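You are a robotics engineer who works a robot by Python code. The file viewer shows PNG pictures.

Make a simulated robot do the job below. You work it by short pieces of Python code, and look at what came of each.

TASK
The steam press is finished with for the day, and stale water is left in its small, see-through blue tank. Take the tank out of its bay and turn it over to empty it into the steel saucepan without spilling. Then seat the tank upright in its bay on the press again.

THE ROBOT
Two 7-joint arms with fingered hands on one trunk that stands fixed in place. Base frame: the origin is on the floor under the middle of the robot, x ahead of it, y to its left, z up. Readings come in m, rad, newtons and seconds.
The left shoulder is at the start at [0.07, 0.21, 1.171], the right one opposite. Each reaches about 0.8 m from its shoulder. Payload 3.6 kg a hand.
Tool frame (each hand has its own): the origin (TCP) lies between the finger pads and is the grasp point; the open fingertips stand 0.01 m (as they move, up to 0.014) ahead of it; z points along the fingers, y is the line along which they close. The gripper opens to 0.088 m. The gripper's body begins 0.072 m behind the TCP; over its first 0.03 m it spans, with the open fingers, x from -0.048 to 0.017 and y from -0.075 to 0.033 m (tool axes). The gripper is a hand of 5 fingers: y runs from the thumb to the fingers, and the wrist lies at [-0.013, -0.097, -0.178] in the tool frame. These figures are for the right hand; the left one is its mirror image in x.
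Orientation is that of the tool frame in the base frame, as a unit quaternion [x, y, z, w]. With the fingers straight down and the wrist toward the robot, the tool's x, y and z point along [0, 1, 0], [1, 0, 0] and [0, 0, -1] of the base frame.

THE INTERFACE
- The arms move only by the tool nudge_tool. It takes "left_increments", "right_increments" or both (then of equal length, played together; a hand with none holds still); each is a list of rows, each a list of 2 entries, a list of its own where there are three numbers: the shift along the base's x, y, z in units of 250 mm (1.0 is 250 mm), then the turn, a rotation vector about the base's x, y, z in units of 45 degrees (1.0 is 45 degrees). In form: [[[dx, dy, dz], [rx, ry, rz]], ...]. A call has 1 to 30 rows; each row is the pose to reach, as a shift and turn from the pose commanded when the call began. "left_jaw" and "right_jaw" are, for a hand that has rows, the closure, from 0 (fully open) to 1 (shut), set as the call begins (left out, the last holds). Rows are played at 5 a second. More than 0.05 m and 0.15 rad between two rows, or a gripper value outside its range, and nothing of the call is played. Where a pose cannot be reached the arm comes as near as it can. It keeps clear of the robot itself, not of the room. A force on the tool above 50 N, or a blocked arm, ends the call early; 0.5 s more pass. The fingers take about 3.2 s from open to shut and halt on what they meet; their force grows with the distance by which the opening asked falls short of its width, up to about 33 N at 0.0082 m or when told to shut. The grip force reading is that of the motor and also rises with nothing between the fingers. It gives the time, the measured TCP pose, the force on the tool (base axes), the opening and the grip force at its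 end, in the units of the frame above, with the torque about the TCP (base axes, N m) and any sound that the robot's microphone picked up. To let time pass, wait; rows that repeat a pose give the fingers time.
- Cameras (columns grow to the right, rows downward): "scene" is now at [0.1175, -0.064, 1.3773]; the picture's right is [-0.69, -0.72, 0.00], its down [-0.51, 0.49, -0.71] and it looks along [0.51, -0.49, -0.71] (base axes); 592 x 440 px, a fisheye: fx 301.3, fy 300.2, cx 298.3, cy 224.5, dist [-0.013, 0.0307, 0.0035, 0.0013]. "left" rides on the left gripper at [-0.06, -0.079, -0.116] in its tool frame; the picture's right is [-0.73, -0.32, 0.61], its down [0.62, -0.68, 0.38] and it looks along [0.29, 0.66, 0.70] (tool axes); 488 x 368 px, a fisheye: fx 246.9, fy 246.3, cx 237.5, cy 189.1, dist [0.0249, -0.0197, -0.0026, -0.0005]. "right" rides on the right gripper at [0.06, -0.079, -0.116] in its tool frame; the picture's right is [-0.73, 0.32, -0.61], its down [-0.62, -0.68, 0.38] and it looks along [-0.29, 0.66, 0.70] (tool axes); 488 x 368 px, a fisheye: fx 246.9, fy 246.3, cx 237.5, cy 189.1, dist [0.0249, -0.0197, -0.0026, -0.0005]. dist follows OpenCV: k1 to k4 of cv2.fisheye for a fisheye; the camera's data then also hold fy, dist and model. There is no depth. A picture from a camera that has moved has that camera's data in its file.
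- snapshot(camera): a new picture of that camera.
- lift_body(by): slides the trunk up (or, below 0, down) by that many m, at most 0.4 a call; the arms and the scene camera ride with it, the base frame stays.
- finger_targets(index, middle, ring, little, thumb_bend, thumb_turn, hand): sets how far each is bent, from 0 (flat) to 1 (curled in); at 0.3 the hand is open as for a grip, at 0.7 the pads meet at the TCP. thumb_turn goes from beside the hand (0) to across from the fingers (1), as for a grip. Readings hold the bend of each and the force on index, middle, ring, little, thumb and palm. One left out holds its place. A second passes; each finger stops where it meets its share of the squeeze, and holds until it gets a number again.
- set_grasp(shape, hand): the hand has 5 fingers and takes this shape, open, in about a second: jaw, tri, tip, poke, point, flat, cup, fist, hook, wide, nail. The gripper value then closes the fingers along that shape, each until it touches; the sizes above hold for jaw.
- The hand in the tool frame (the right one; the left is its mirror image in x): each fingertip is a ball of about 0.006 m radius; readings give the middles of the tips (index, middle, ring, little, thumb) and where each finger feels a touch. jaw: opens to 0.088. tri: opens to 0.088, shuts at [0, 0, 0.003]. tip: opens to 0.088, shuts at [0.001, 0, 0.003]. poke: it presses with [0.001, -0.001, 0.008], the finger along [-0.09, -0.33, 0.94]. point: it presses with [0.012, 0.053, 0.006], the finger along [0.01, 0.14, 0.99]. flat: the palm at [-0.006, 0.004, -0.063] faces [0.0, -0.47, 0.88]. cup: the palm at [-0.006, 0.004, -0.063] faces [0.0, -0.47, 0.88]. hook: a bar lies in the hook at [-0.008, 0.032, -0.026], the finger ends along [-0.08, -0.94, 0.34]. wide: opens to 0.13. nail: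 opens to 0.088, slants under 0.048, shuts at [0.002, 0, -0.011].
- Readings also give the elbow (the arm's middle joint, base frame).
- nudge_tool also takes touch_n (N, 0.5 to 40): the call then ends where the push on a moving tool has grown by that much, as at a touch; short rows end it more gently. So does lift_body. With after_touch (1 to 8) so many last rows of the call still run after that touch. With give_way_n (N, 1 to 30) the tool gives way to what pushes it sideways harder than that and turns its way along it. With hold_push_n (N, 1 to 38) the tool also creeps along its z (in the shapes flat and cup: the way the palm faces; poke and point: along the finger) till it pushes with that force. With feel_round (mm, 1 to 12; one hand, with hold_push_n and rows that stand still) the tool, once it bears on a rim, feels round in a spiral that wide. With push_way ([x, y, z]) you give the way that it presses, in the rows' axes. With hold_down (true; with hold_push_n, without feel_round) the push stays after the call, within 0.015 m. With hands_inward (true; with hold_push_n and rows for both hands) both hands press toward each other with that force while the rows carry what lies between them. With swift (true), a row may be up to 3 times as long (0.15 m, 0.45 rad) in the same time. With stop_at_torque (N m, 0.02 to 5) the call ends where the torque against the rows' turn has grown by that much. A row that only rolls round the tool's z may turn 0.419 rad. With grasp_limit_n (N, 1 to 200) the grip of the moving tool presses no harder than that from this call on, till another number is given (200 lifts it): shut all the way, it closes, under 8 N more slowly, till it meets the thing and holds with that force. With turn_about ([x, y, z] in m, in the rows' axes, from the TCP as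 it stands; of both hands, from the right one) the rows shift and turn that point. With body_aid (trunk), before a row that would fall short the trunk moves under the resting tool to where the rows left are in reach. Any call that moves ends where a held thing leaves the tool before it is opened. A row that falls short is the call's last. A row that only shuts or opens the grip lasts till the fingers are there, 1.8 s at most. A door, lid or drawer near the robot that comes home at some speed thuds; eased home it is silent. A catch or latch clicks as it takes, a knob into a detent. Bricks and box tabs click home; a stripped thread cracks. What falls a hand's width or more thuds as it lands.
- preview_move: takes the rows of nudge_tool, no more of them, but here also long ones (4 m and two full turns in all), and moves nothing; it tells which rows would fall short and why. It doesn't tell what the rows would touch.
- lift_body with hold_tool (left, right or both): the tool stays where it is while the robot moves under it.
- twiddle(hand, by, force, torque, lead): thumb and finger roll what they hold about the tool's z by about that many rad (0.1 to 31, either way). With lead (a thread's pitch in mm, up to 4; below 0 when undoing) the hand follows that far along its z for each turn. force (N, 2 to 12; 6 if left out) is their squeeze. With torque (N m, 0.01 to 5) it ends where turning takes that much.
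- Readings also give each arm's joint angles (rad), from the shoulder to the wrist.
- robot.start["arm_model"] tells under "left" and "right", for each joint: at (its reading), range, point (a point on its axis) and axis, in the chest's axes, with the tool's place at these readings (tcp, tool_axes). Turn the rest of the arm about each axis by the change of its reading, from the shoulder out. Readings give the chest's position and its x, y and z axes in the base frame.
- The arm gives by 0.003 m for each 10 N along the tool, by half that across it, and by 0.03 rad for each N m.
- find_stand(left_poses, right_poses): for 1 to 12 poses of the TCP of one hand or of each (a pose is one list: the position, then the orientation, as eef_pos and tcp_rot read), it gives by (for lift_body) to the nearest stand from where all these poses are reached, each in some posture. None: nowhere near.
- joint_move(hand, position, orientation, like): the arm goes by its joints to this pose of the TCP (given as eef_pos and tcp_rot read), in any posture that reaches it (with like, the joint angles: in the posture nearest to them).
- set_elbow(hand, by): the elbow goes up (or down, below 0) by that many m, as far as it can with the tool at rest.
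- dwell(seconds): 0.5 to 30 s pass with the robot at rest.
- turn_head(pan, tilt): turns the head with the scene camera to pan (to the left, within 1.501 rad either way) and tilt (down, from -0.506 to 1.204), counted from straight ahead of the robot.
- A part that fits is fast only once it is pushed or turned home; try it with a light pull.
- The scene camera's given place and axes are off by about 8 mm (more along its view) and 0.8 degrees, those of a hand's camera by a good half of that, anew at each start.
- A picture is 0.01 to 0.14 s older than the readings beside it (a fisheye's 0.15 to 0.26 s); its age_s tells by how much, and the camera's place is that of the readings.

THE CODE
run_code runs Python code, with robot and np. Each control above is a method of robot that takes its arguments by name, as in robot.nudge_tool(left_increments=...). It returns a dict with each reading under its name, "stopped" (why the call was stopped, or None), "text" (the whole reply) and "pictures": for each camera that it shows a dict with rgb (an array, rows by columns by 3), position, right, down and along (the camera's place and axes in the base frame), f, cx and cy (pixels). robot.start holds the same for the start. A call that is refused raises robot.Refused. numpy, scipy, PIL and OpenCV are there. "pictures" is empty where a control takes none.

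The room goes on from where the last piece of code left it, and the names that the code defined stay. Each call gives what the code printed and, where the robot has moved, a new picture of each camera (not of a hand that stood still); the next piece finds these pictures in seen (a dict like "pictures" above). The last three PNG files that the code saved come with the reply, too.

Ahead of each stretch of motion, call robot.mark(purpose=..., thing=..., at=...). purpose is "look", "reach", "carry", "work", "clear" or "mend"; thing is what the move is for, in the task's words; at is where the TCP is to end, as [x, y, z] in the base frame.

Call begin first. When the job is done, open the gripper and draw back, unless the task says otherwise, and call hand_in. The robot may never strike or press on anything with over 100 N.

Request:
begin()

```text
The code runs in /workdir/runs/start0.
t: 0.0
left_eef_pos: [0.5842, -0.0533, 1.0629]
left_tcp_rot: [0.706, 0.708, 0.0, -0.001]
left_contact_force: [-0.7, 0.3, -0.7]
left_moment: [-0.03, 0.01, 0.01]
left_width: 0.0877
left_grasp_force: 0.1
left_shape: jaw
left_bend: [0.3, 0.3, 0.3, 0.3, 0.3, 0.97]
left_finger forces: [0.0, 0.0, 0.0, 0.0, 0.0, 0.0]
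left_fingertips: [[-0.0051, 0.0495, 0.0024], [0.0089, 0.0503, 0.0036], [0.0226, 0.0501, -0.0005], [0.0372, 0.048, -0.0151], [0.0002, -0.0495, 0.0007]]
left_joint angles: [1.766, 0.161, -1.604, 1.433, 1.14, -1.412, 1.314]
left_elbow: [0.3743, 0.2284, 1.2286]
right_eef_pos: [0.4136, -0.3994, 1.1108]
right_tcp_rot: [0.707, 0.707, 0.0, -0.002]
right_contact_force: [0.4, -0.3, 0.6]
right_moment: [0.01, 0.0, 0.01]
right_width: 0.0879
right_grasp_force: 0.0
right_shape: jaw
right_bend: [0.3, 0.3, 0.3, 0.3, 0.3, 0.97]
right_finger forces: [0.0, 0.0, 0.0, 0.0, 0.0, 0.1]
right_fingertips: [[0.0051, 0.049, 0.0015], [-0.0094, 0.0503, 0.0031], [-0.0228, 0.05, -0.0005], [-0.0365, 0.0482, -0.0156], [0.0, -0.05, 0.0018]]
right_joint angles: [0.717, 1.847, -0.436, 2.145, -1.524, 1.121, -2.649]
right_elbow: [0.042, -0.5102, 1.2405]
trunk travel left (down, up): [-0.707, 0.233]
chest position: [0.0034, -0.0024, 1.1718]
chest axes: [[1.0, 0.0, -0.0024], [0.0, 1.0, 0.0017], [0.0024, -0.0017, 1.0]]
head pan, tilt: [-0.764, 0.78]
at 0 s; pictures: scene, right, left
```

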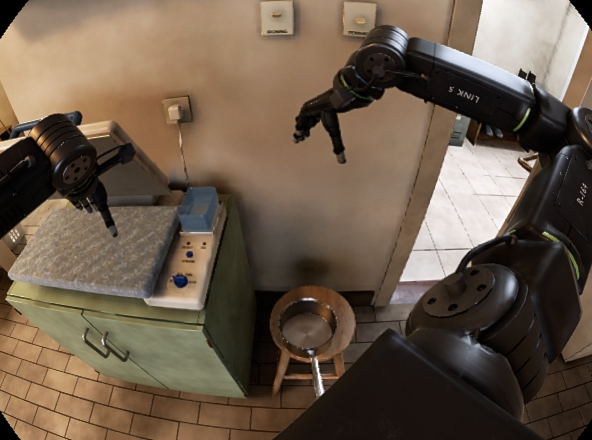

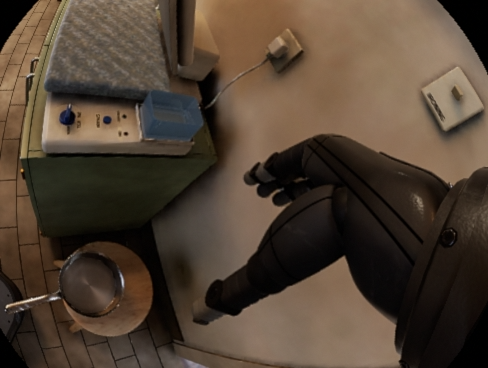

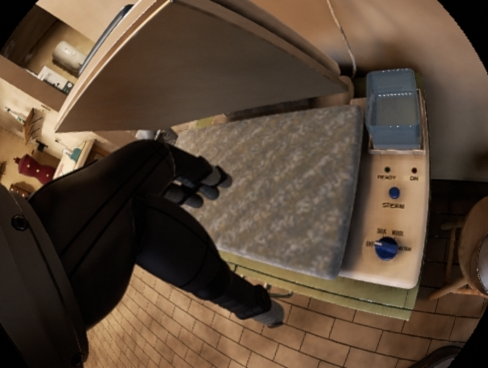

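```python
import cv2, pickle
from PIL import Image
S=robot.start
print(S.keys())
P0=S['pictures']
for k,p in P0.items():
    print(k,{a:(b if a!='rgb' else b.shape) for a,b in p.items()})
print(S['arm_model'])
def crop(p,box,sc,name):
    im=Image.fromarray(np.asarray(p['rgb']).astype(np.uint8)).crop(box)
    im=im.resize((im.width*sc,im.height*sc),Image.BICUBIC); im.save(name)
crop(P0['scene'],(130,160,390,420),4,'a.png')
crop(P0['right'],(110,60,230,180),8,'b.png')
crop(P0['left'],(330,50,450,190),7,'c.png')
```

```text
dict_keys(['stopped', 'text', 't', 'left_eef_pos', 'left_tcp_rot', 'left_contact_force', 'left_moment', 'left_width', 'left_grasp_force', 'left_shape', 'left_bend', 'left_finger forces', 'left_fingertips', 'left_joint angles', 'left_elbow', 'right_eef_pos', 'right_tcp_rot', 'right_contact_force', 'right_moment', 'right_width', 'right_grasp_force', 'right_shape', 'right_bend', 'right_finger forces', 'right_fingertips', 'right_joint angles', 'right_elbow', 'trunk travel left (down, up)', 'chest position', 'chest axes', 'head pan, tilt', 'pictures', 'arm_model'])
scene {'position': array([ 0.1175, -0.064 ,  1.3773]), 'right': array([-6.927e-01, -7.212e-01,  5.000e-04]), 'down': array([-0.5088,  0.4882, -0.7091]), 'along': array([ 0.5112, -0.4914, -0.7052]), 'f': 301.3, 'cx': 298.3, 'cy': 224.5, 'fy': 300.2, 'dist': array([-0.013 ,  0.0307,  0.0035,  0.0013]), 'model': 'fisheye', 'age_s': 0.226, 'rgb': (440, 592, 3)}
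right {'position': array([ 0.3356, -0.3408,  1.2272]), 'right': array([ 0.3229, -0.7267,  0.6064]), 'down': array([-0.6814, -0.6232, -0.3839]), 'along': array([ 0.6568, -0.2892, -0.6963]), 'f': 246.9, 'cx': 237.5, 'cy': 189.1, 'fy': 246.3, 'dist': array([ 0.0249, -0.0197, -0.0026, -0.0005]), 'model': 'fisheye', 'age_s': 0.247, 'rgb': (368, 488, 3)}
left {'position': array([ 0.5067, -0.1134,  1.1792]), 'right': array([-0.3215, -0.7257, -0.6084]), 'down': array([-0.6842,  0.6222, -0.3805]), 'along': array([ 0.6546,  0.2939, -0.6965]), 'f': 246.9, 'cx': 237.5, 'cy': 189.1, 'fy': 246.3, 'dist': array([ 0.0249, -0.0197, -0.0026, -0.0005]), 'model': 'fisheye', 'age_s': 0.229, 'rgb': (368, 488, 3)}
{'left': {'at': [1.7661, 0.16109, -1.60361, 1.43292, 1.13953, -1.41249, 1.31511], 'range': [[-1.15192, 2.96706], [-0.40143, 2.56563], [-2.56563, 2.56563], [0.03491, 2.51327], [-2.86234, 2.86234], [-1.41372, 1.41372], [-3.00197, 3.00197]], 'point': [[0.0672, 0.1443, 0.0001], [0.0672, 0.2122, 0.0], [0.1563, 0.227, 0.0178], [0.3689, 0.2328, 0.0594], [0.4236, 0.1524, 0.0675], [0.4821, -0.0367, 0.073], [0.5153, -0.0368, 0.0292]], 'axis': [[0.0, -1.0, 0.0017], [-0.1964, 0.0016, 0.9805], [-0.9678, -0.1608, -0.1936], [0.1911, 0.0307, -0.9811], [-0.2952, 0.955, -0.0276], [-0.7705, -0.255, -0.5842], [-0.6045, 0.0013, 0.7966]], 'slides': [False, False, False, False, False, False, False], 'tcp': [0.5796, -0.0496, -0.1045], 'tool_axes': [[-0.0009, 1.0, -0.0023], [1.0, 0.0009, 0.0033], [0.0033, -0.0023, -1.0]]}, 'right': {'at': [0.71681, 1.84708, -0.43546, 2.14466, -1.52332, 1.12137, -2.64941], 'range': [[-1.15192, 2.96706], [-0.40143, 2.56563], [-2.56563, 2.56563], [0.03491, 2.51327], [-2.86234, 2.86234], [-1.41372, 1.41372], [-3.00197, 3.00197]], 'point': [[0.0672, -0.1404, 0.0005], [0.0672, -0.2083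, 0.0007], [0.0507, -0.2969, 0.0197], [0.0397, -0.5067, 0.0726], [0.1337, -0.4923, 0.0947], [0.3109, -0.408, 0.121], [0.3442, -0.4081, 0.0772]], 'axis': [[0.0, -1.0, 0.0017], [-0.7523, -0.0011, -0.6588], [-0.1797, -0.9617, 0.2068], [-0.2573, 0.2489, 0.9337], [0.8949, 0.4259, 0.1331], [-0.3763, 0.8807, -0.2877], [0.6047, -0.0017, -0.7964]], 'slides': [False, False, False, False, False, False, False], 'tcp': [0.4085, -0.3958, -0.0565], 'tool_axes': [[0.0, 1.0, -0.0022], [1.0, 0.0, 0.0037], [0.0037, -0.0022, -1.0]]}}
at 0 s; pictures: a.png, b.png, c.png
```

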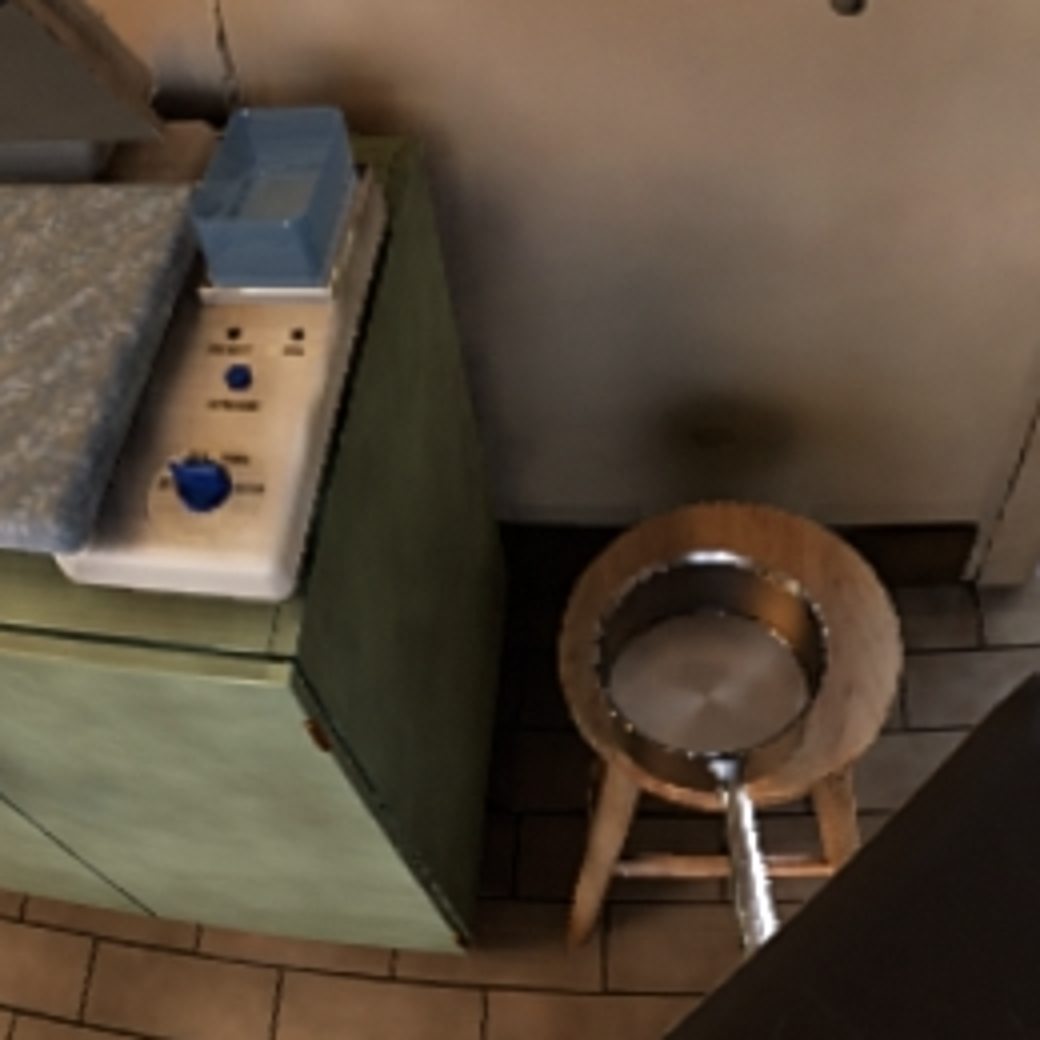

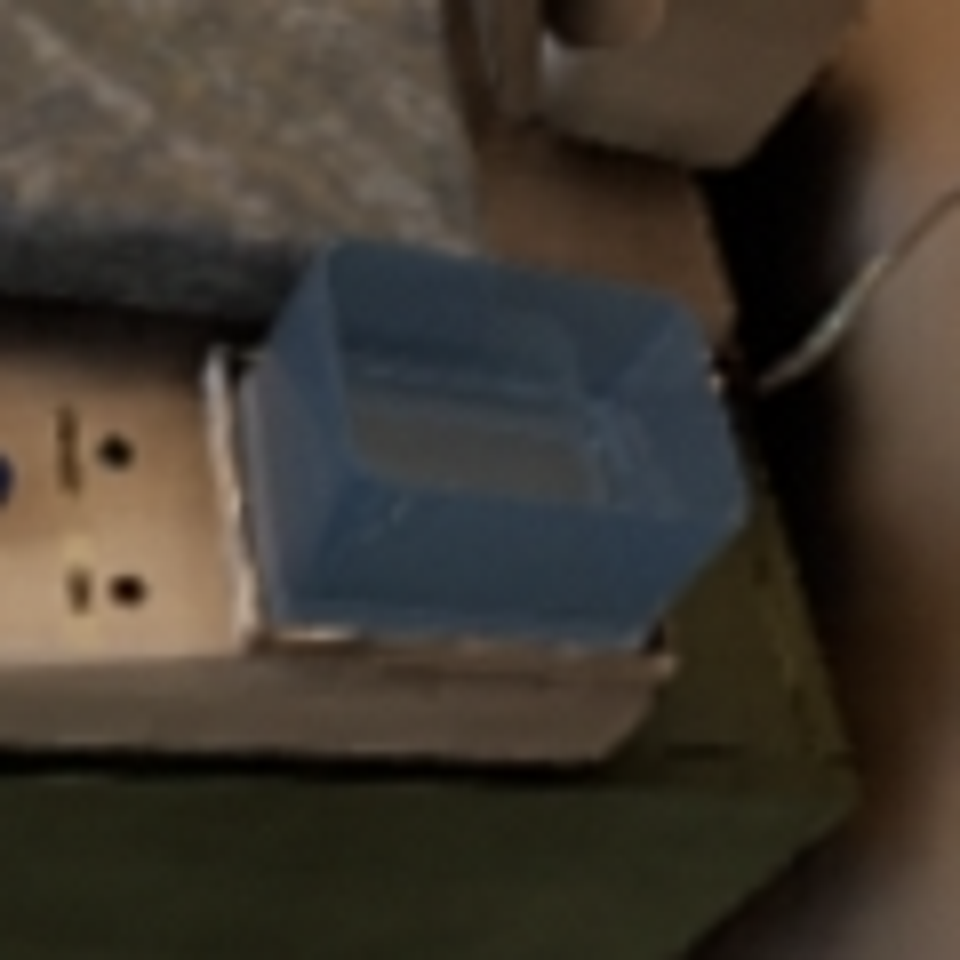

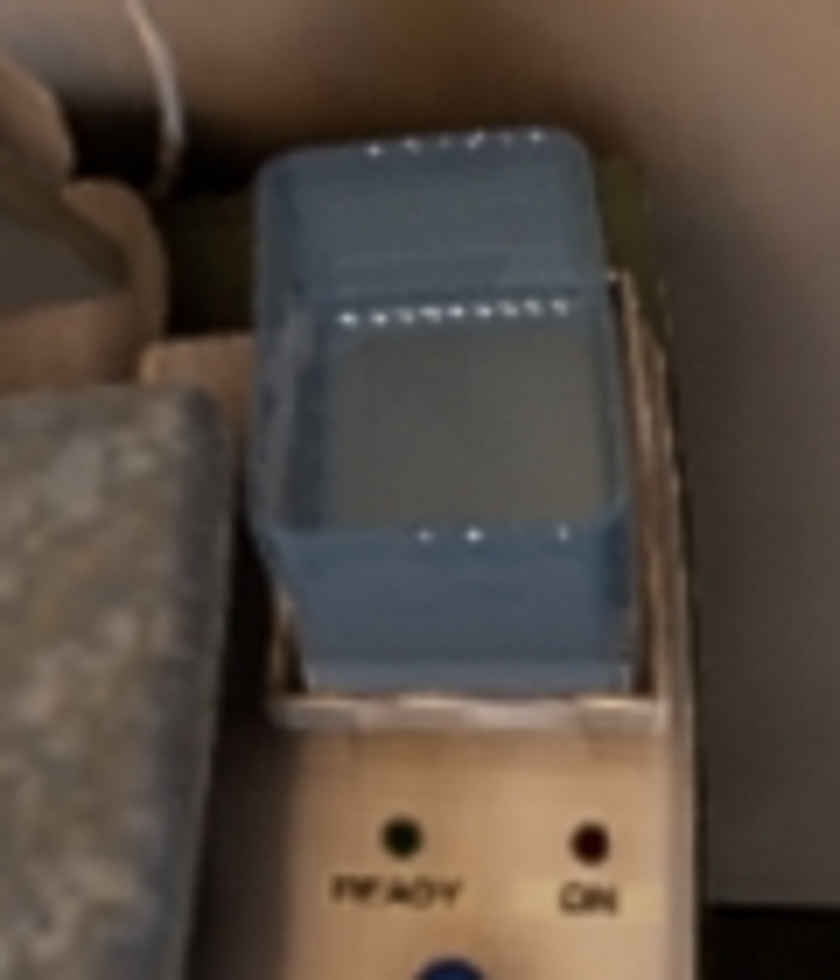

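```python
from scipy.spatial.transform import Rotation as R
from scipy.optimize import least_squares
np.set_printoptions(precision=4,suppress=True,linewidth=160)
def camR(p): return np.array([p['right'],p['down'],p['along']]).T
def ray(p,uv):
    x=(uv[0]-p['cx'])/p['f']; y=(uv[1]-p['cy'])/p['fy']; td=np.hypot(x,y); k=p['dist']; t=td
    for _ in range(20):
        t-= (t*(1+k[0]*t**2+k[1]*t**4+k[2]*t**6+k[3]*t**8)-td)/(1+3*k[0]*t**2+5*k[1]*t**4+7*k[2]*t**6+9*k[3]*t**8)
    d=np.array([np.sin(t)*x/td,np.sin(t)*y/td,np.cos(t)])
    d=camR(p)@d
    return np.array(p['position']),d/np.linalg.norm(d)
def proj(p,X):
    X=np.atleast_2d(X); c=(X-np.array(p['position']))@camR(p); r=np.hypot(c[:,0],c[:,1]); t=np.arctan2(r,c[:,2]); k=p['dist']
    td=t*(1+k[0]*t**2+k[1]*t**4+k[2]*t**6+k[3]*t**8)
    return np.stack([p['cx']+p['f']*td*c[:,0]/r,p['cy']+p['fy']*td*c[:,1]/r],1)
def tri(obs):
    A=np.zeros((3,3));b=np.zeros(3)
    for p,uv in obs:
        o,d=ray(p,uv);M=np.eye(3)-np.outer(d,d);A+=M;b+=M@o
    X=np.linalg.solve(A,b)
    return X,[np.round(proj(p,X)[0]-uv,1) for p,uv in obs]
def onz(p,uv,z):
    o,d=ray(p,uv);return o+d*(z-o[2])/d[2]
def un(box,sc): return lambda x,y:np.array([box[0]+x/sc-0.5,box[1]+y/sc-0.5])
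a=un((130,160),4);b=un((110,60),8);c=un((330,50),7)
s,r,l=P0['scene'],P0['right'],P0['left']
pts={'ready':(a(234,332),b(115,452),c(401,836)),'on':(a(297,334),b(128,590),c(590,844)),
'tFL':(a(192,219),b(325,243),c(250,530)),'tFR':(a(299,222),b(357,485),c(625,528)),'tBR':(a(342,107),b(752,520),c(585,125)),'tBL':(a(236,108),b(682,297),c(255,160)),
'bayFL':(a(200,290),b(213,350),c(272,700)),'bayFR':(a(331,291),b(245,640),c(662,698)),'bayBR':(a(370,168),b(675,660),c(628,272))}
for k,(u,v,w) in pts.items():
    print(k,*tri([(s,u),(r,v),(l,w)]),tri([(r,v),(l,w)])[0])
crop(P0['right'],(0,220,170,360),6,'a.png')
crop(P0['right'],(0,0,320,240),4,'b.png')
crop(P0['left'],(240,0,488,330),4,'c.png')
```

```text
ready [ 0.6782 -0.2036  0.8094] [array([0.9, 0.7]), array([ 0.1, -1. ]), array([-0.3, -0.5])] [ 0.6786 -0.2042  0.8062]
on [ 0.6461 -0.2352  0.8095] [array([0.9, 0.7]), array([-0.1, -1.1]), array([-0.3, -0.9])] [ 0.6464 -0.236   0.8057]
tFL [ 0.7252 -0.2142  0.873 ] [array([0.5, 0.7]), array([ 0.3, -0.8]), array([-0.1, -0.5])] [ 0.7258 -0.2144  0.8706]
tFR [ 0.6659 -0.2684  0.8746] [array([1.8, 0.7]), array([-0.4, -1.5]), array([-1.4, -0.9])] [ 0.6653 -0.2705  0.8719]
tBR [ 0.7409 -0.3483  0.8825] [array([1.2, 0.4]), array([-0.3, -0.9]), array([-1. , -0.5])] [ 0.7405 -0.35    0.881 ]
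tBL [ 0.8021 -0.2916  0.8786] [array([0.7, 0.9]), array([ 0.6, -1. ]), array([-0.2, -0.2])] [ 0.8024 -0.2922  0.8762]
bayFL [ 0.7211 -0.2017  0.8191] [array([0.6, 0.4]), array([ 0.4, -0.8]), array([-0.2,  0.3])] [ 0.7212 -0.2022  0.8175]
bayFR [ 0.6541 -0.2693  0.8186] [array([0.8, 0.9]), array([ 0.9, -1.6]), array([0.2, 0.3])] [ 0.6548 -0.2701  0.8142]
bayBR [ 0.7443 -0.36    0.8193] [array([ 0.7, -0.1]), array([-0.3, -0.4]), array([-0.5,  0.1])] [ 0.7437 -0.361   0.8194]
at 0 s; pictures: a.png, b.png, c.png
```

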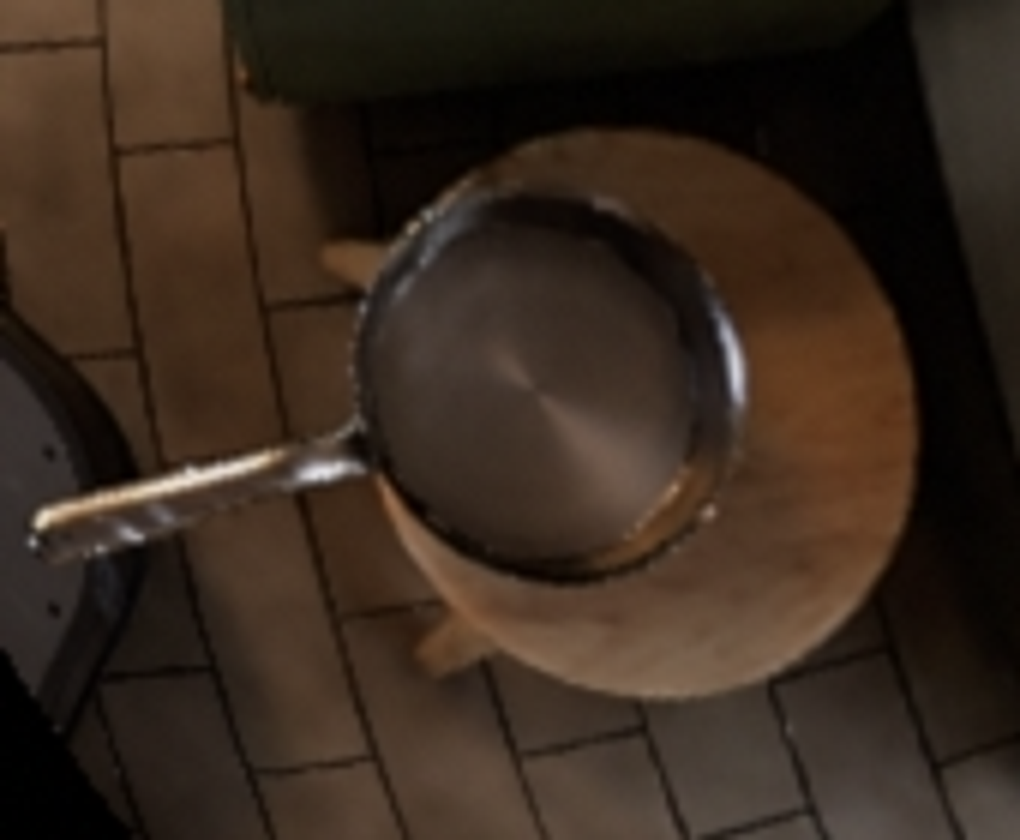

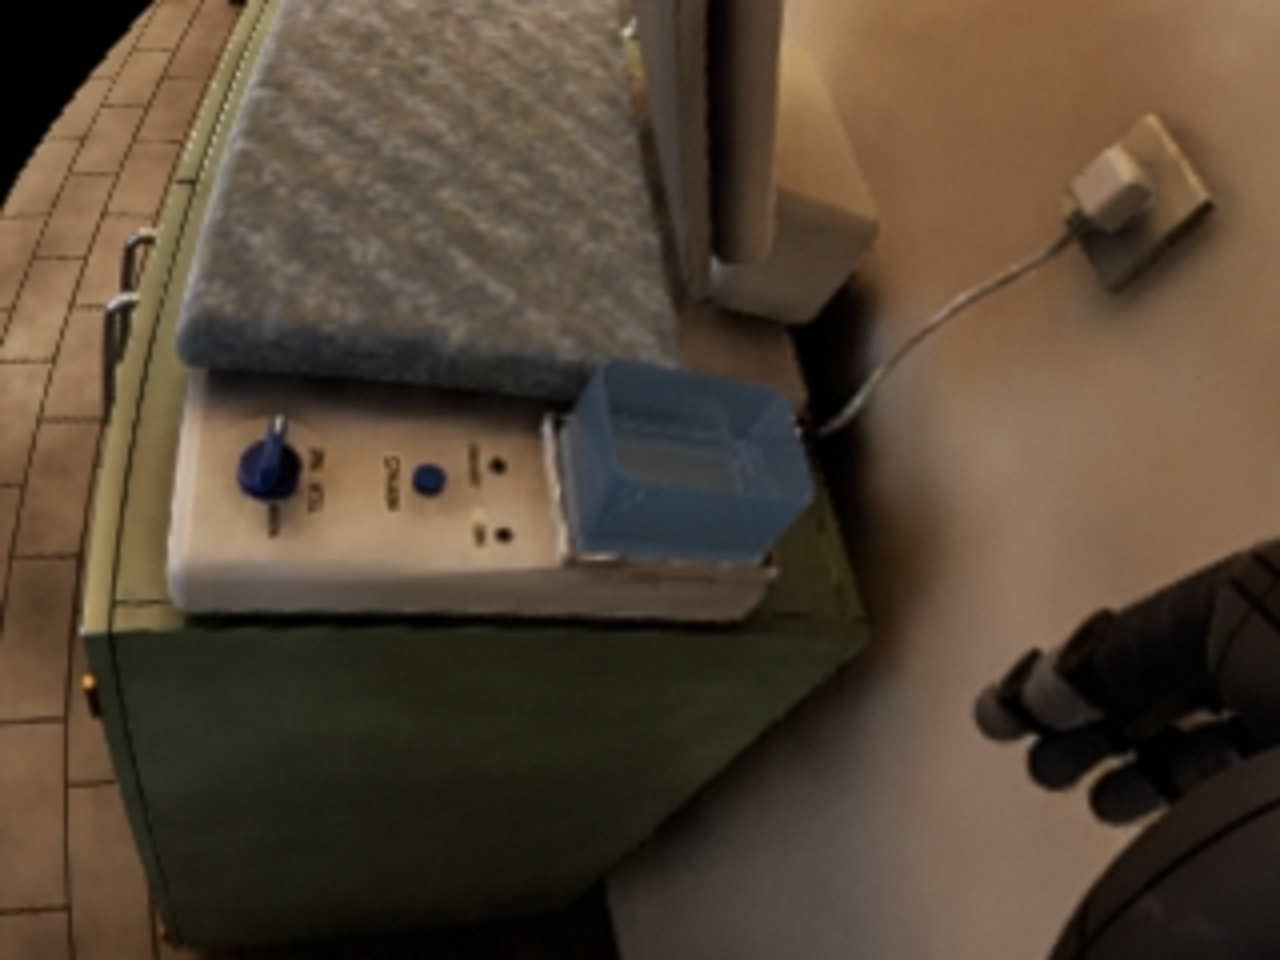

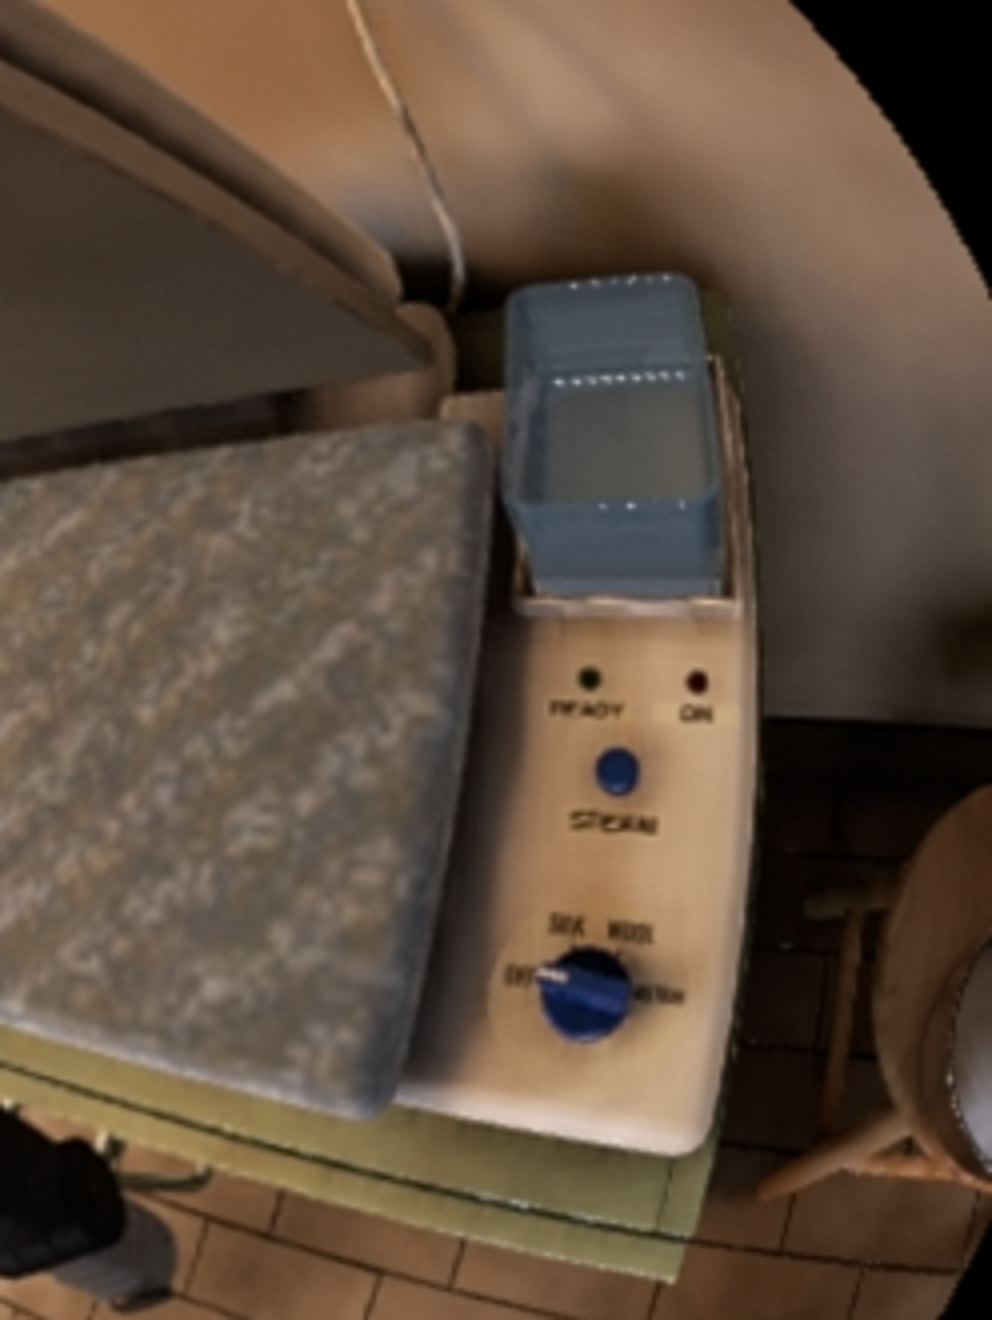

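```python
def avg(cam,n=6):
    ps=[robot.snapshot(camera=cam)['pictures'][cam] for _ in range(n)]
    p=dict(ps[-1]); p['rgb']=np.mean([np.asarray(q['rgb']).astype(float) for q in ps],0); return p
A0={k:avg(k) for k in ['scene','right','left']}
U=np.array([1,-1,0])/2**.5;V=np.array([1,1,0])/2**.5;Z=np.array([0,0,1.])
W=np.array([U,V,Z])
b4=un((0,0),4);c4=un((240,0),4);r6=un((0,220),6)
def T(name,obs):
    X,e=tri(obs);print(name,X,'uvz',W@X,e);return X
for k,(u,v,w) in pts.items(): T(k,[(s,u),(r,v),(l,w)])
T('steam',[(s,a(238,377)),(r,b4(428,480)),(l,c4(617,769))])
T('cabFR',[(s,a(291,683)),(r,b4(80,633)),(l,c4(678,1282))])
T('cabBR',[(s,a(420,140)),(r,b4(868,636)),(l,c4(728,292))])
T('boardBR',[(s,a(203,186)),(r,b4(678,357)),(l,c4(478,420))])
T('boardFR',[(s,a(62,545)),(r,b4(180,325)),(l,c4(370,1105))])
T('lidcorner',[(s,a(163,133)),(r,b4(692,300)),(l,c4(432,362))])
T('panbottom',[(s,a(708,690)),(r,r6(530,385))])
T('panhandle',[(s,a(727,775)),(r,r6(340,455))])
T('plug',[(s,np.array([174,112])),(r,b4(1115,180))])
T('switch',[(s,np.array([277,14])),(r,np.array([457,92]))])
T('stoolfoot',[(s,a(577,945)),(r,r6(325,258)),(l,c4(760,1195))])
rim_s=[a(*q) for q in [(710,555),(640,575),(603,630),(601,680),(625,725),(695,757),(770,742),(815,695),(826,645),(795,585)]]
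rim_r=[r6(*q) for q in [(520,188),(430,215),(375,295),(357,370),(385,470),(450,545),(570,582),(680,545),(735,450),(743,370),(700,275),(610,205)]]
def res(x):
    e=[]
    for p,uu in((s,rim_s),(r,rim_r)):
        for q in uu: e.append(np.linalg.norm(onz(p,q,x[2])[:2]-x[:2])-x[3])
    return e
f=least_squares(res,[.35,-.35,.5,.1]);print('pan',f.x,W@f.x[:3],np.std(f.fun))
st_s=[a(*q) for q in [(730,502),(620,540),(562,640),(580,730),(680,800),(830,775),(902,660),(860,555)]]
st_r=[r6(*q) for q in [(610,127),(770,180),(890,320),(917,440),(860,610),(680,700),(520,660),(410,555)]]
def res(x):
    return [np.linalg.norm(onz(p,q,x[2])[:2]-x[:2])-x[3] for p,uu in((s,st_s),(r,st_r)) for q in uu]
f=least_squares(res,[.35,-.35,.5,.1]);print('stool',f.x,W@f.x[:3],np.std(f.fun))
crop(A0['scene'],(0,0,592,440),2,'a.png')
crop(A0['right'],(125,75,215,165),11,'b.png')
crop(A0['left'],(350,60,440,160),11,'c.png')
```

```text
ready [ 0.6782 -0.2036  0.8094] uvz [0.6235 0.3356 0.8094] [array([0.9, 0.7]), array([ 0.1, -1. ]), array([-0.3, -0.5])]
on [ 0.6461 -0.2352  0.8095] uvz [0.6232 0.2905 0.8095] [array([0.9, 0.7]), array([-0.1, -1.1]), array([-0.3, -0.9])]
tFL [ 0.7252 -0.2142  0.873 ] uvz [0.6642 0.3613 0.873 ] [array([0.5, 0.7]), array([ 0.3, -0.8]), array([-0.1, -0.5])]
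tFR [ 0.6659 -0.2684  0.8746] uvz [0.6606 0.281  0.8746] [array([1.8, 0.7]), array([-0.4, -1.5]), array([-1.4, -0.9])]
tBR [ 0.7409 -0.3483  0.8825] uvz [0.7702 0.2776 0.8825] [array([1.2, 0.4]), array([-0.3, -0.9]), array([-1. , -0.5])]
tBL [ 0.8021 -0.2916  0.8786] uvz [0.7734 0.361  0.8786] [array([0.7, 0.9]), array([ 0.6, -1. ]), array([-0.2, -0.2])]
bayFL [ 0.7211 -0.2017  0.8191] uvz [0.6526 0.3673 0.8191] [array([0.6, 0.4]), array([ 0.4, -0.8]), array([-0.2,  0.3])]
bayFR [ 0.6541 -0.2693  0.8186] uvz [0.6529 0.2721 0.8186] [array([0.8, 0.9]), array([ 0.9, -1.6]), array([0.2, 0.3])]
bayBR [ 0.7443 -0.36    0.8193] uvz [0.7809 0.2717 0.8193] [array([ 0.7, -0.1]), array([-0.3, -0.4]), array([-0.5,  0.1])]
steam [ 0.6397 -0.1858  0.8119] uvz [0.5837 0.3209 0.8119] [array([0.9, 0.6]), array([ 0.3, -1.1]), array([-0.3, -0.2])]
cabFR [ 0.4687 -0.0986  0.7585] uvz [0.4011 0.2617 0.7585] [array([0.1, 0.6]), array([ 0.1, -0.8]), array([ 0.8, -0.5])]
cabBR [ 0.8032 -0.4372  0.7682] uvz [0.8771 0.2588 0.7682] [array([ 0.6, -0.3]), array([-0.4, -0.1]), array([-0.4,  0.1])]
boardBR [ 0.7679 -0.238   0.8663] uvz [0.7113 0.3747 0.8663] [array([-0.9, -1. ]), array([-1. ,  1.3]), array([ 0.3, -0.1])]
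boardFR [ 0.5872 -0.0367  0.8348] uvz [0.4411 0.3893 0.8348] [array([ 0.8, -1.2]), array([-0. ,  1.2]), array([-2.7,  1.9])]
lidcorner [ 0.7665 -0.2269  0.9126] uvz [0.7024 0.3816 0.9126] [array([1.4, 1.3]), array([ 0.8, -1.6]), array([-0.9, -0.2])]
panbottom [ 0.3956 -0.3677  0.4804] uvz [0.5397 0.0198 0.4804] [array([-0.1, -0. ]), array([-0. ,  0.1])]
panhandle [ 0.316  -0.3107  0.5381] uvz [0.4431 0.0037 0.5381] [array([0.9, 0.1]), array([-0.2, -1. ])]
plug [ 0.927  -0.3455  1.0618] uvz [0.8998 0.4112 1.0618] [array([-0. , -0.2]), array([-0.2,  0.1])]
switch [ 0.7156 -0.5677  1.3135] uvz [0.9075 0.1046 1.3135] [array([-0.1,  0. ]), array([0.1, 0. ])]
stoolfoot [ 0.4202 -0.1958 -0.0437] uvz [ 0.4356  0.1587 -0.0437] [array([-0.6,  0.5]), array([ 0.5, -0.2]), array([0.6, 0.2])]
pan [ 0.3976 -0.3729  0.5407  0.0875] [0.5448 0.0175 0.5407] 0.0012784402450936494
stool [ 0.421  -0.4236  0.4486  0.146 ] [ 0.5972 -0.0019  0.4486] 0.0020881337040108854
at 0 s; pictures: a.png, b.png, c.png
```

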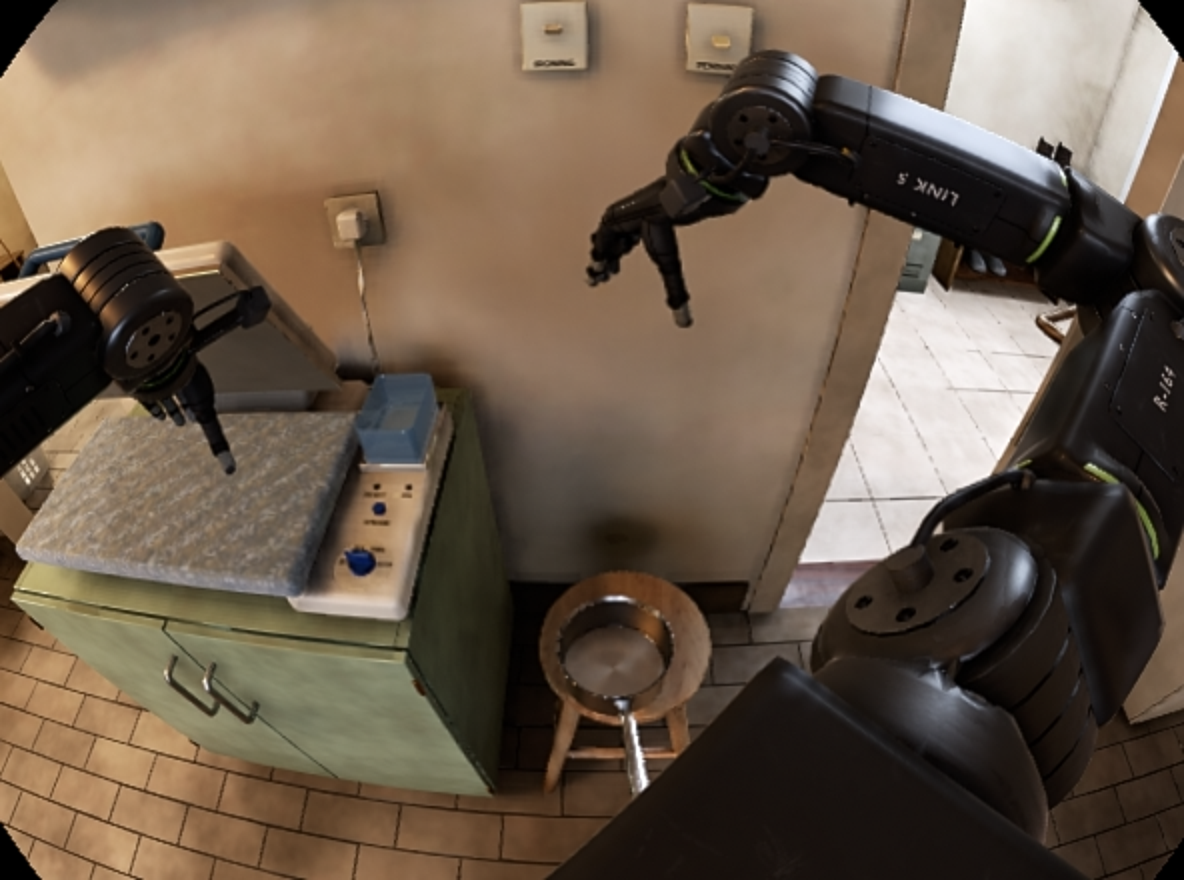

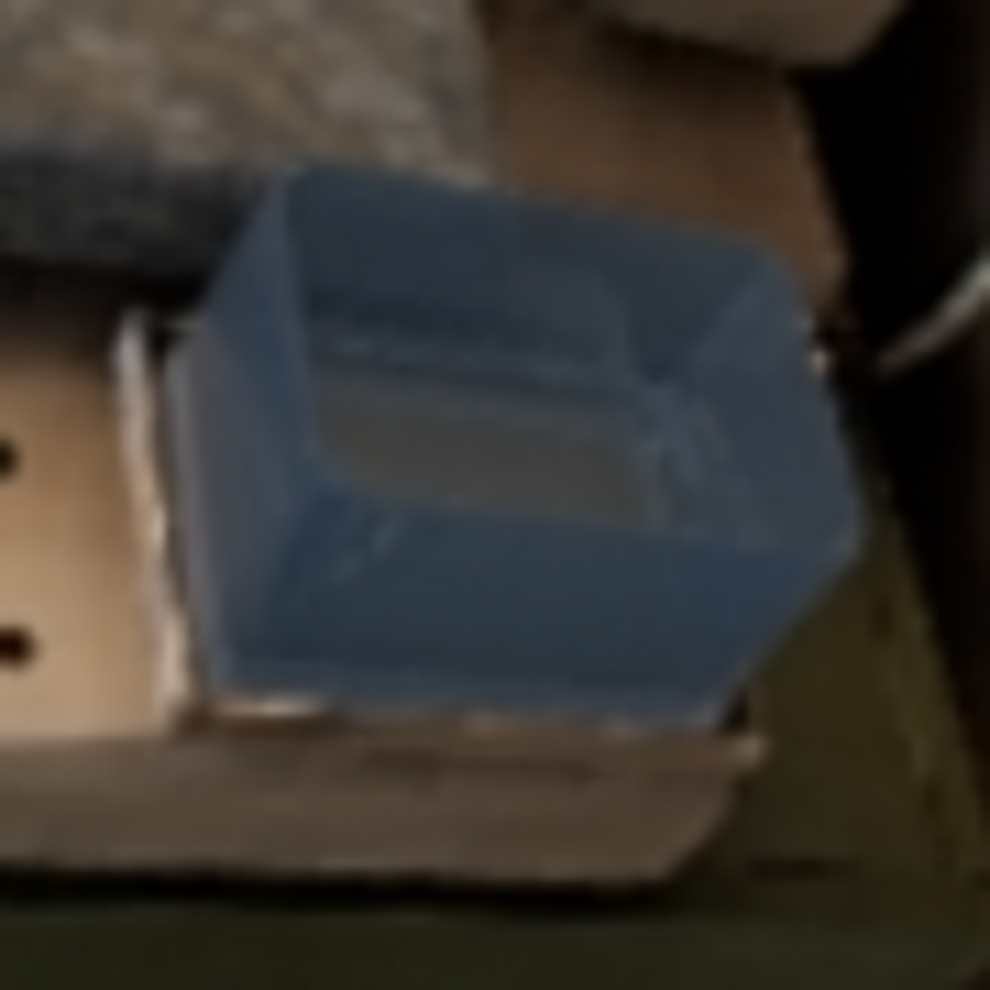

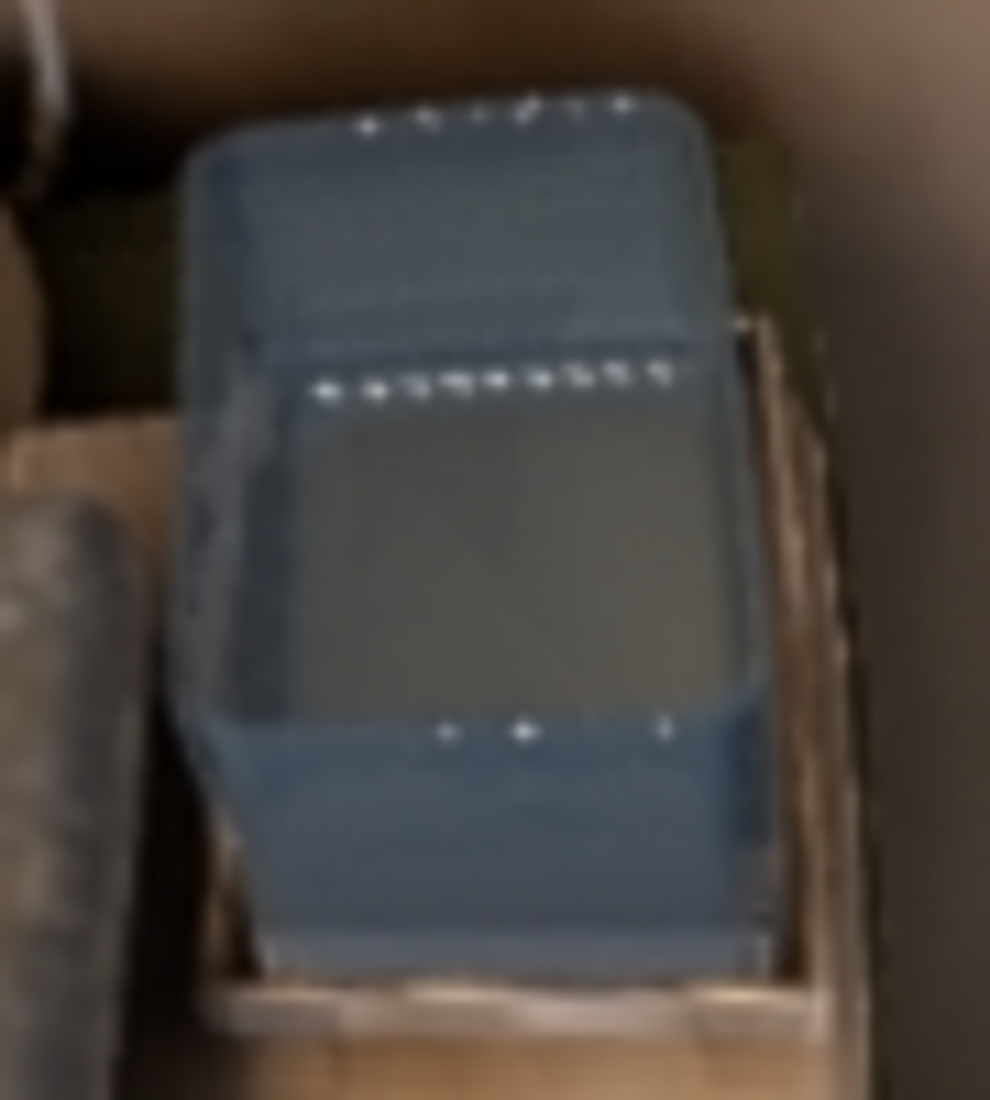

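```python
robot.mark(purpose="reach",thing="blue tank",at=list(W.T@np.array([0.717,0.305,0.858])))
st=robot.set_grasp(shape='wide',hand='right')
print(st['text'])
A1={k:avg(k,4) for k in ['scene','right']}
def pose(st,h='right'): return np.array(st[h+'_eef_pos']),R.from_quat(st[h+'_tcp_rot'])
def draw(p,box,sc,lines,name,gamma=1.0):
    im=np.clip(255*(np.asarray(p['rgb'])/255.)**gamma,0,255).astype(np.uint8)
    im=Image.fromarray(im).crop(box); im=np.array(im.resize((im.width*sc,im.height*sc),Image.BICUBIC))
    for L,col in lines:
        q=(proj(p,L)+0.5-np.array(box[:2]))*sc
        if len(q)==1: cv2.circle(im,tuple(int(v) for v in q[0]),3,col,-1)
        else: cv2.polylines(im,[np.round(q*16).astype(np.int32)],False,col,1,cv2.LINE_AA,4)
    Image.fromarray(im).save(name)
p0,R0=pose(st)
L=[]
for y in np.arange(-0.08,0.081,0.02): L.append((p0+R0.apply([[0,y,z] for z in np.linspace(-0.12,0.02,15)]),(0,255,0) if abs(y)>1e-6 else (255,0,0)))
for z in np.arange(-0.12,0.021,0.02): L.append((p0+R0.apply([[0,y,z] for y in np.linspace(-0.08,0.08,15)]),(0,255,255) if abs(z)>1e-6 else (255,0,0)))
for t in st['right_fingertips']: L.append((p0+R0.apply([t]),(255,255,0)))
draw(A1['scene'],(270,70,390,185),8,L,'a.png',0.55)
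draw(A1['right'],(140,90,440,368),3,L,'b.png',0.55)
```

```text
t: 0.9
left_eef_pos: [0.5839, -0.053, 1.0632]
left_tcp_rot: [0.706, 0.708, 0.0, -0.001]
left_contact_force: [-0.2, -0.2, 1.0]
left_moment: [-0.05, -0.02, -0.02]
left_width: 0.0877
left_grasp_force: 0.1
left_shape: jaw
left_bend: [0.3, 0.3, 0.3, 0.3, 0.3, 0.97]
left_finger forces: [0.0, 0.0, 0.0, 0.0, 0.0, 0.0]
left_fingertips: [[-0.0051, 0.0495, 0.0024], [0.0089, 0.0503, 0.0036], [0.0226, 0.0501, -0.0005], [0.0372, 0.048, -0.0151], [0.0002, -0.0495, 0.0007]]
left_joint angles: [1.766, 0.161, -1.604, 1.433, 1.141, -1.414, 1.314]
left_elbow: [0.3743, 0.2284, 1.2286]
right_eef_pos: [0.4135, -0.3991, 1.1109]
right_tcp_rot: [0.707, 0.707, 0.0, -0.002]
right_contact_force: [-0.5, -0.2, -0.7]
right_moment: [-0.07, 0.01, 0.01]
right_width: 0.1197
right_grasp_force: 0.0
right_shape: wide
right_bend: [0.12, 0.16, 0.14, 0.04, 0.0, 1.0]
right_finger forces: [0.0, 0.0, 0.0, 0.0, 0.1, 0.1]
right_fingertips: [[0.0051, 0.0692, -0.0094], [-0.009, 0.07, -0.0105], [-0.0226, 0.0688, -0.0127], [-0.0373, 0.0612, -0.0273], [-0.0027, -0.071, -0.0118]]
right_joint angles: [0.716, 1.847, -0.435, 2.145, -1.522, 1.124, -2.649]
right_elbow: [0.042, -0.5102, 1.2405]
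trunk travel left (down, up): [-0.707, 0.233]
chest position: [0.0034, -0.0024, 1.1718]
chest axes: [[1.0, 0.0, -0.0024], [0.0, 1.0, 0.0017], [0.0024, -0.0017, 1.0]]
head pan, tilt: [-0.764, 0.78]
at 1 s; pictures: scene, right, a.png, b.png
```

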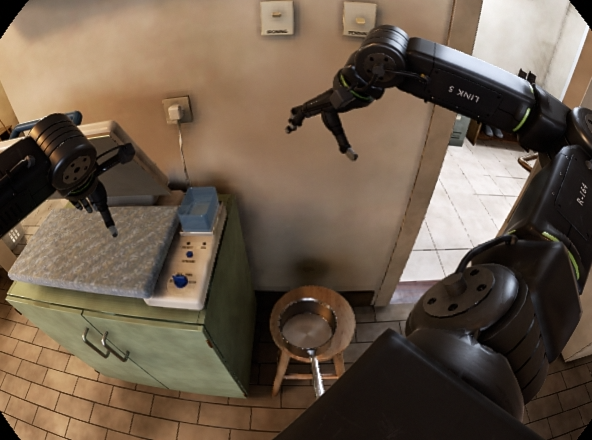

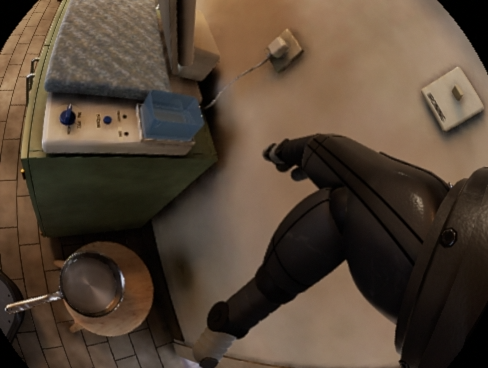

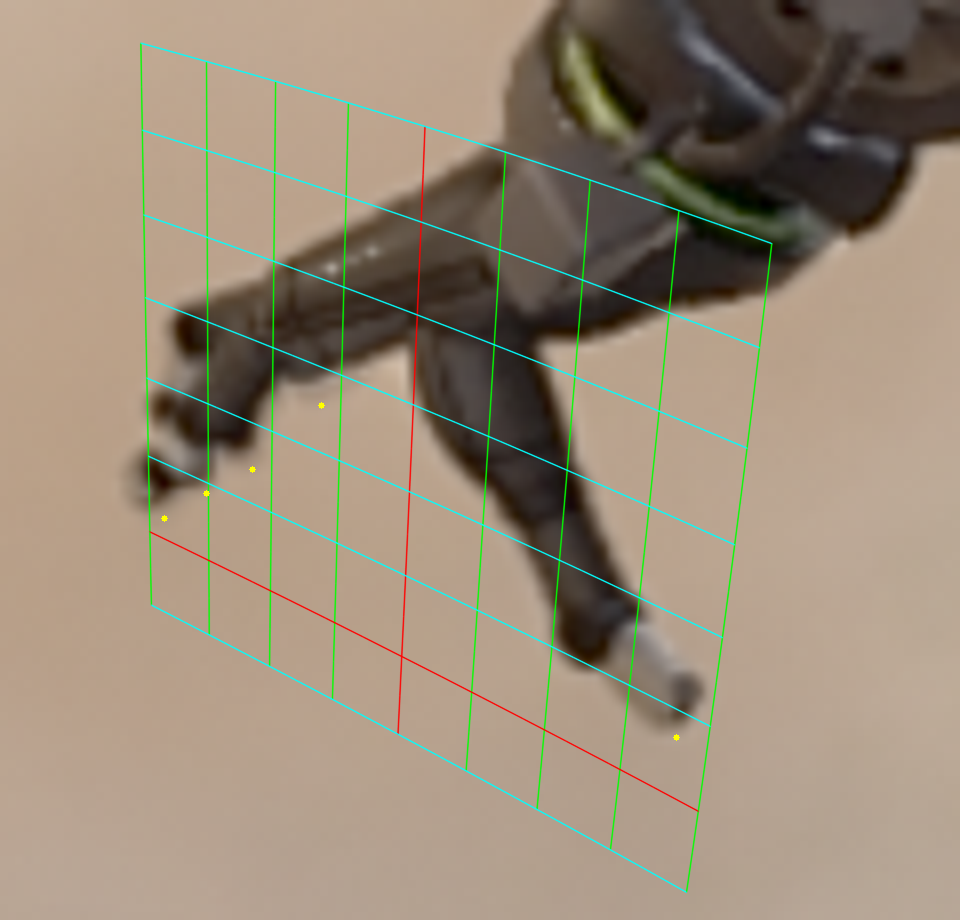

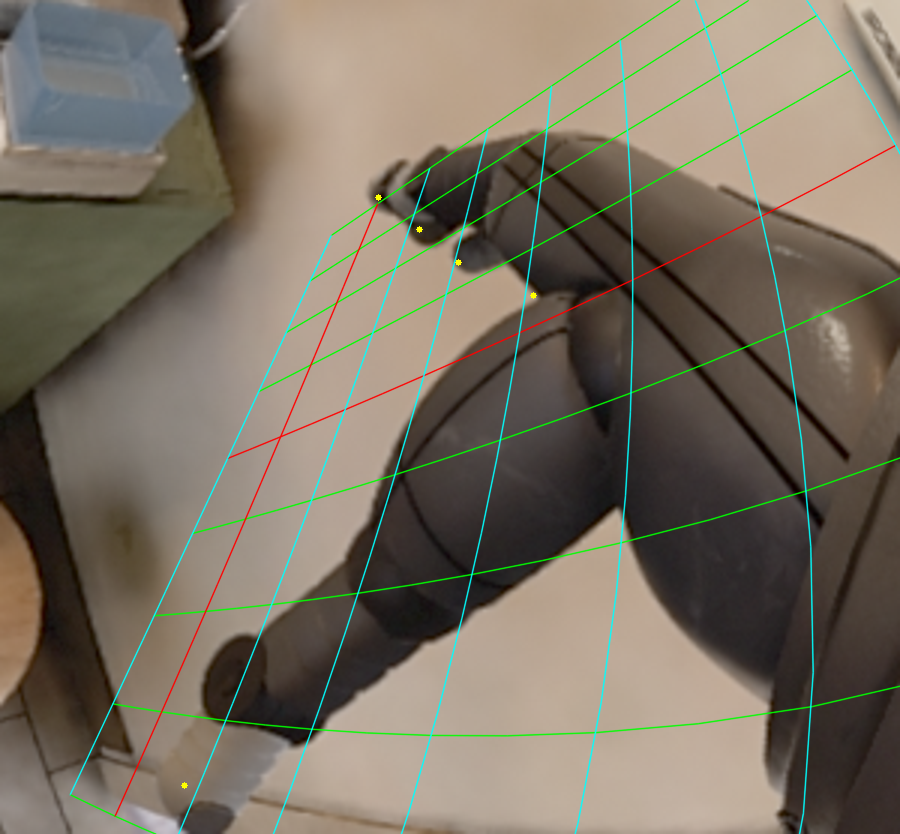

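```python
p0,R0=pose(S)
L=[]
for y in np.arange(-0.08,0.081,0.02): L.append((p0+R0.apply([[0,y,z] for z in np.linspace(-0.12,0.02,15)]),(0,255,0) if abs(y)>1e-6 else (255,0,0)))
for z in np.arange(-0.12,0.021,0.02): L.append((p0+R0.apply([[0,y,z] for y in np.linspace(-0.08,0.08,15)]),(0,255,255) if abs(z)>1e-6 else (255,0,0)))
for t in S['right_fingertips']: L.append((p0+R0.apply([t]),(255,255,0)))
draw(A0['scene'],(270,70,390,185),8,L,'a.png',0.55)
def ortho(p,o,ex,ey,xr,yr,res,gamma=0.6):
    xs=np.arange(xr[0],xr[1],res);ys=np.arange(yr[0],yr[1],res)
    X,Y=np.meshgrid(xs,ys);Pp=o+X.reshape(-1,1)*ex+Y.reshape(-1,1)*ey
    q=proj(p,Pp).astype(np.float32)
    im=np.clip(255*(np.asarray(p['rgb'])/255.)**gamma,0,255).astype(np.uint8)
    return cv2.remap(im,q[:,0].reshape(X.shape),q[:,1].reshape(X.shape),cv2.INTER_CUBIC)
def grid(im,xr,yr,res,step=0.01):
    im=im.copy();ov=im.copy()
    for x in np.arange(np.ceil(xr[0]/step)*step,xr[1],step):
        i=int(round((x-xr[0])/res));cv2.line(ov,(i,0),(i,im.shape[0]),(0,255,0),1)
        if round(x/step)%2==0: cv2.putText(im,'%d'%round(x*1000),(i-10,12),0,0.4,(255,255,0),1);cv2.putText(ov,'%d'%round(x*1000),(i-10,12),0,0.4,(255,255,0),1)
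    for y in np.arange(np.ceil(yr[0]/step)*step,yr[1],step):
        i=int(round((y-yr[0])/res));cv2.line(ov,(0,i),(im.shape[1],i),(0,255,0),1)
        if round(y/step)%2==0: cv2.putText(im,'%d'%round(y*1000),(0,i),0,0.4,(255,255,0),1);cv2.putText(ov,'%d'%round(y*1000),(0,i),0,0.4,(255,255,0),1)
    return cv2.addWeighted(im,0.75,ov,0.25,0)
xr=(-0.1,0.1);yr=(-0.11,0.03);rs=0.00035
pl,Rl=pose(S,'left')
ims=[grid(ortho(p,o,Rr.apply([0,1,0]),Rr.apply([0,0,1]),xr,yr,rs,0.5),xr,yr,rs) for p,o,Rr in [(A0['scene'],p0,R0),(A0['right'],p0,R0),(A1['scene'],p0,R0),(A1['right'],p0,R0)]]
Image.fromarray(np.vstack([np.hstack(ims[:2]),np.hstack(ims[2:])])).save('b.png')
```

```text
at 1 s; pictures: a.png, b.png
```

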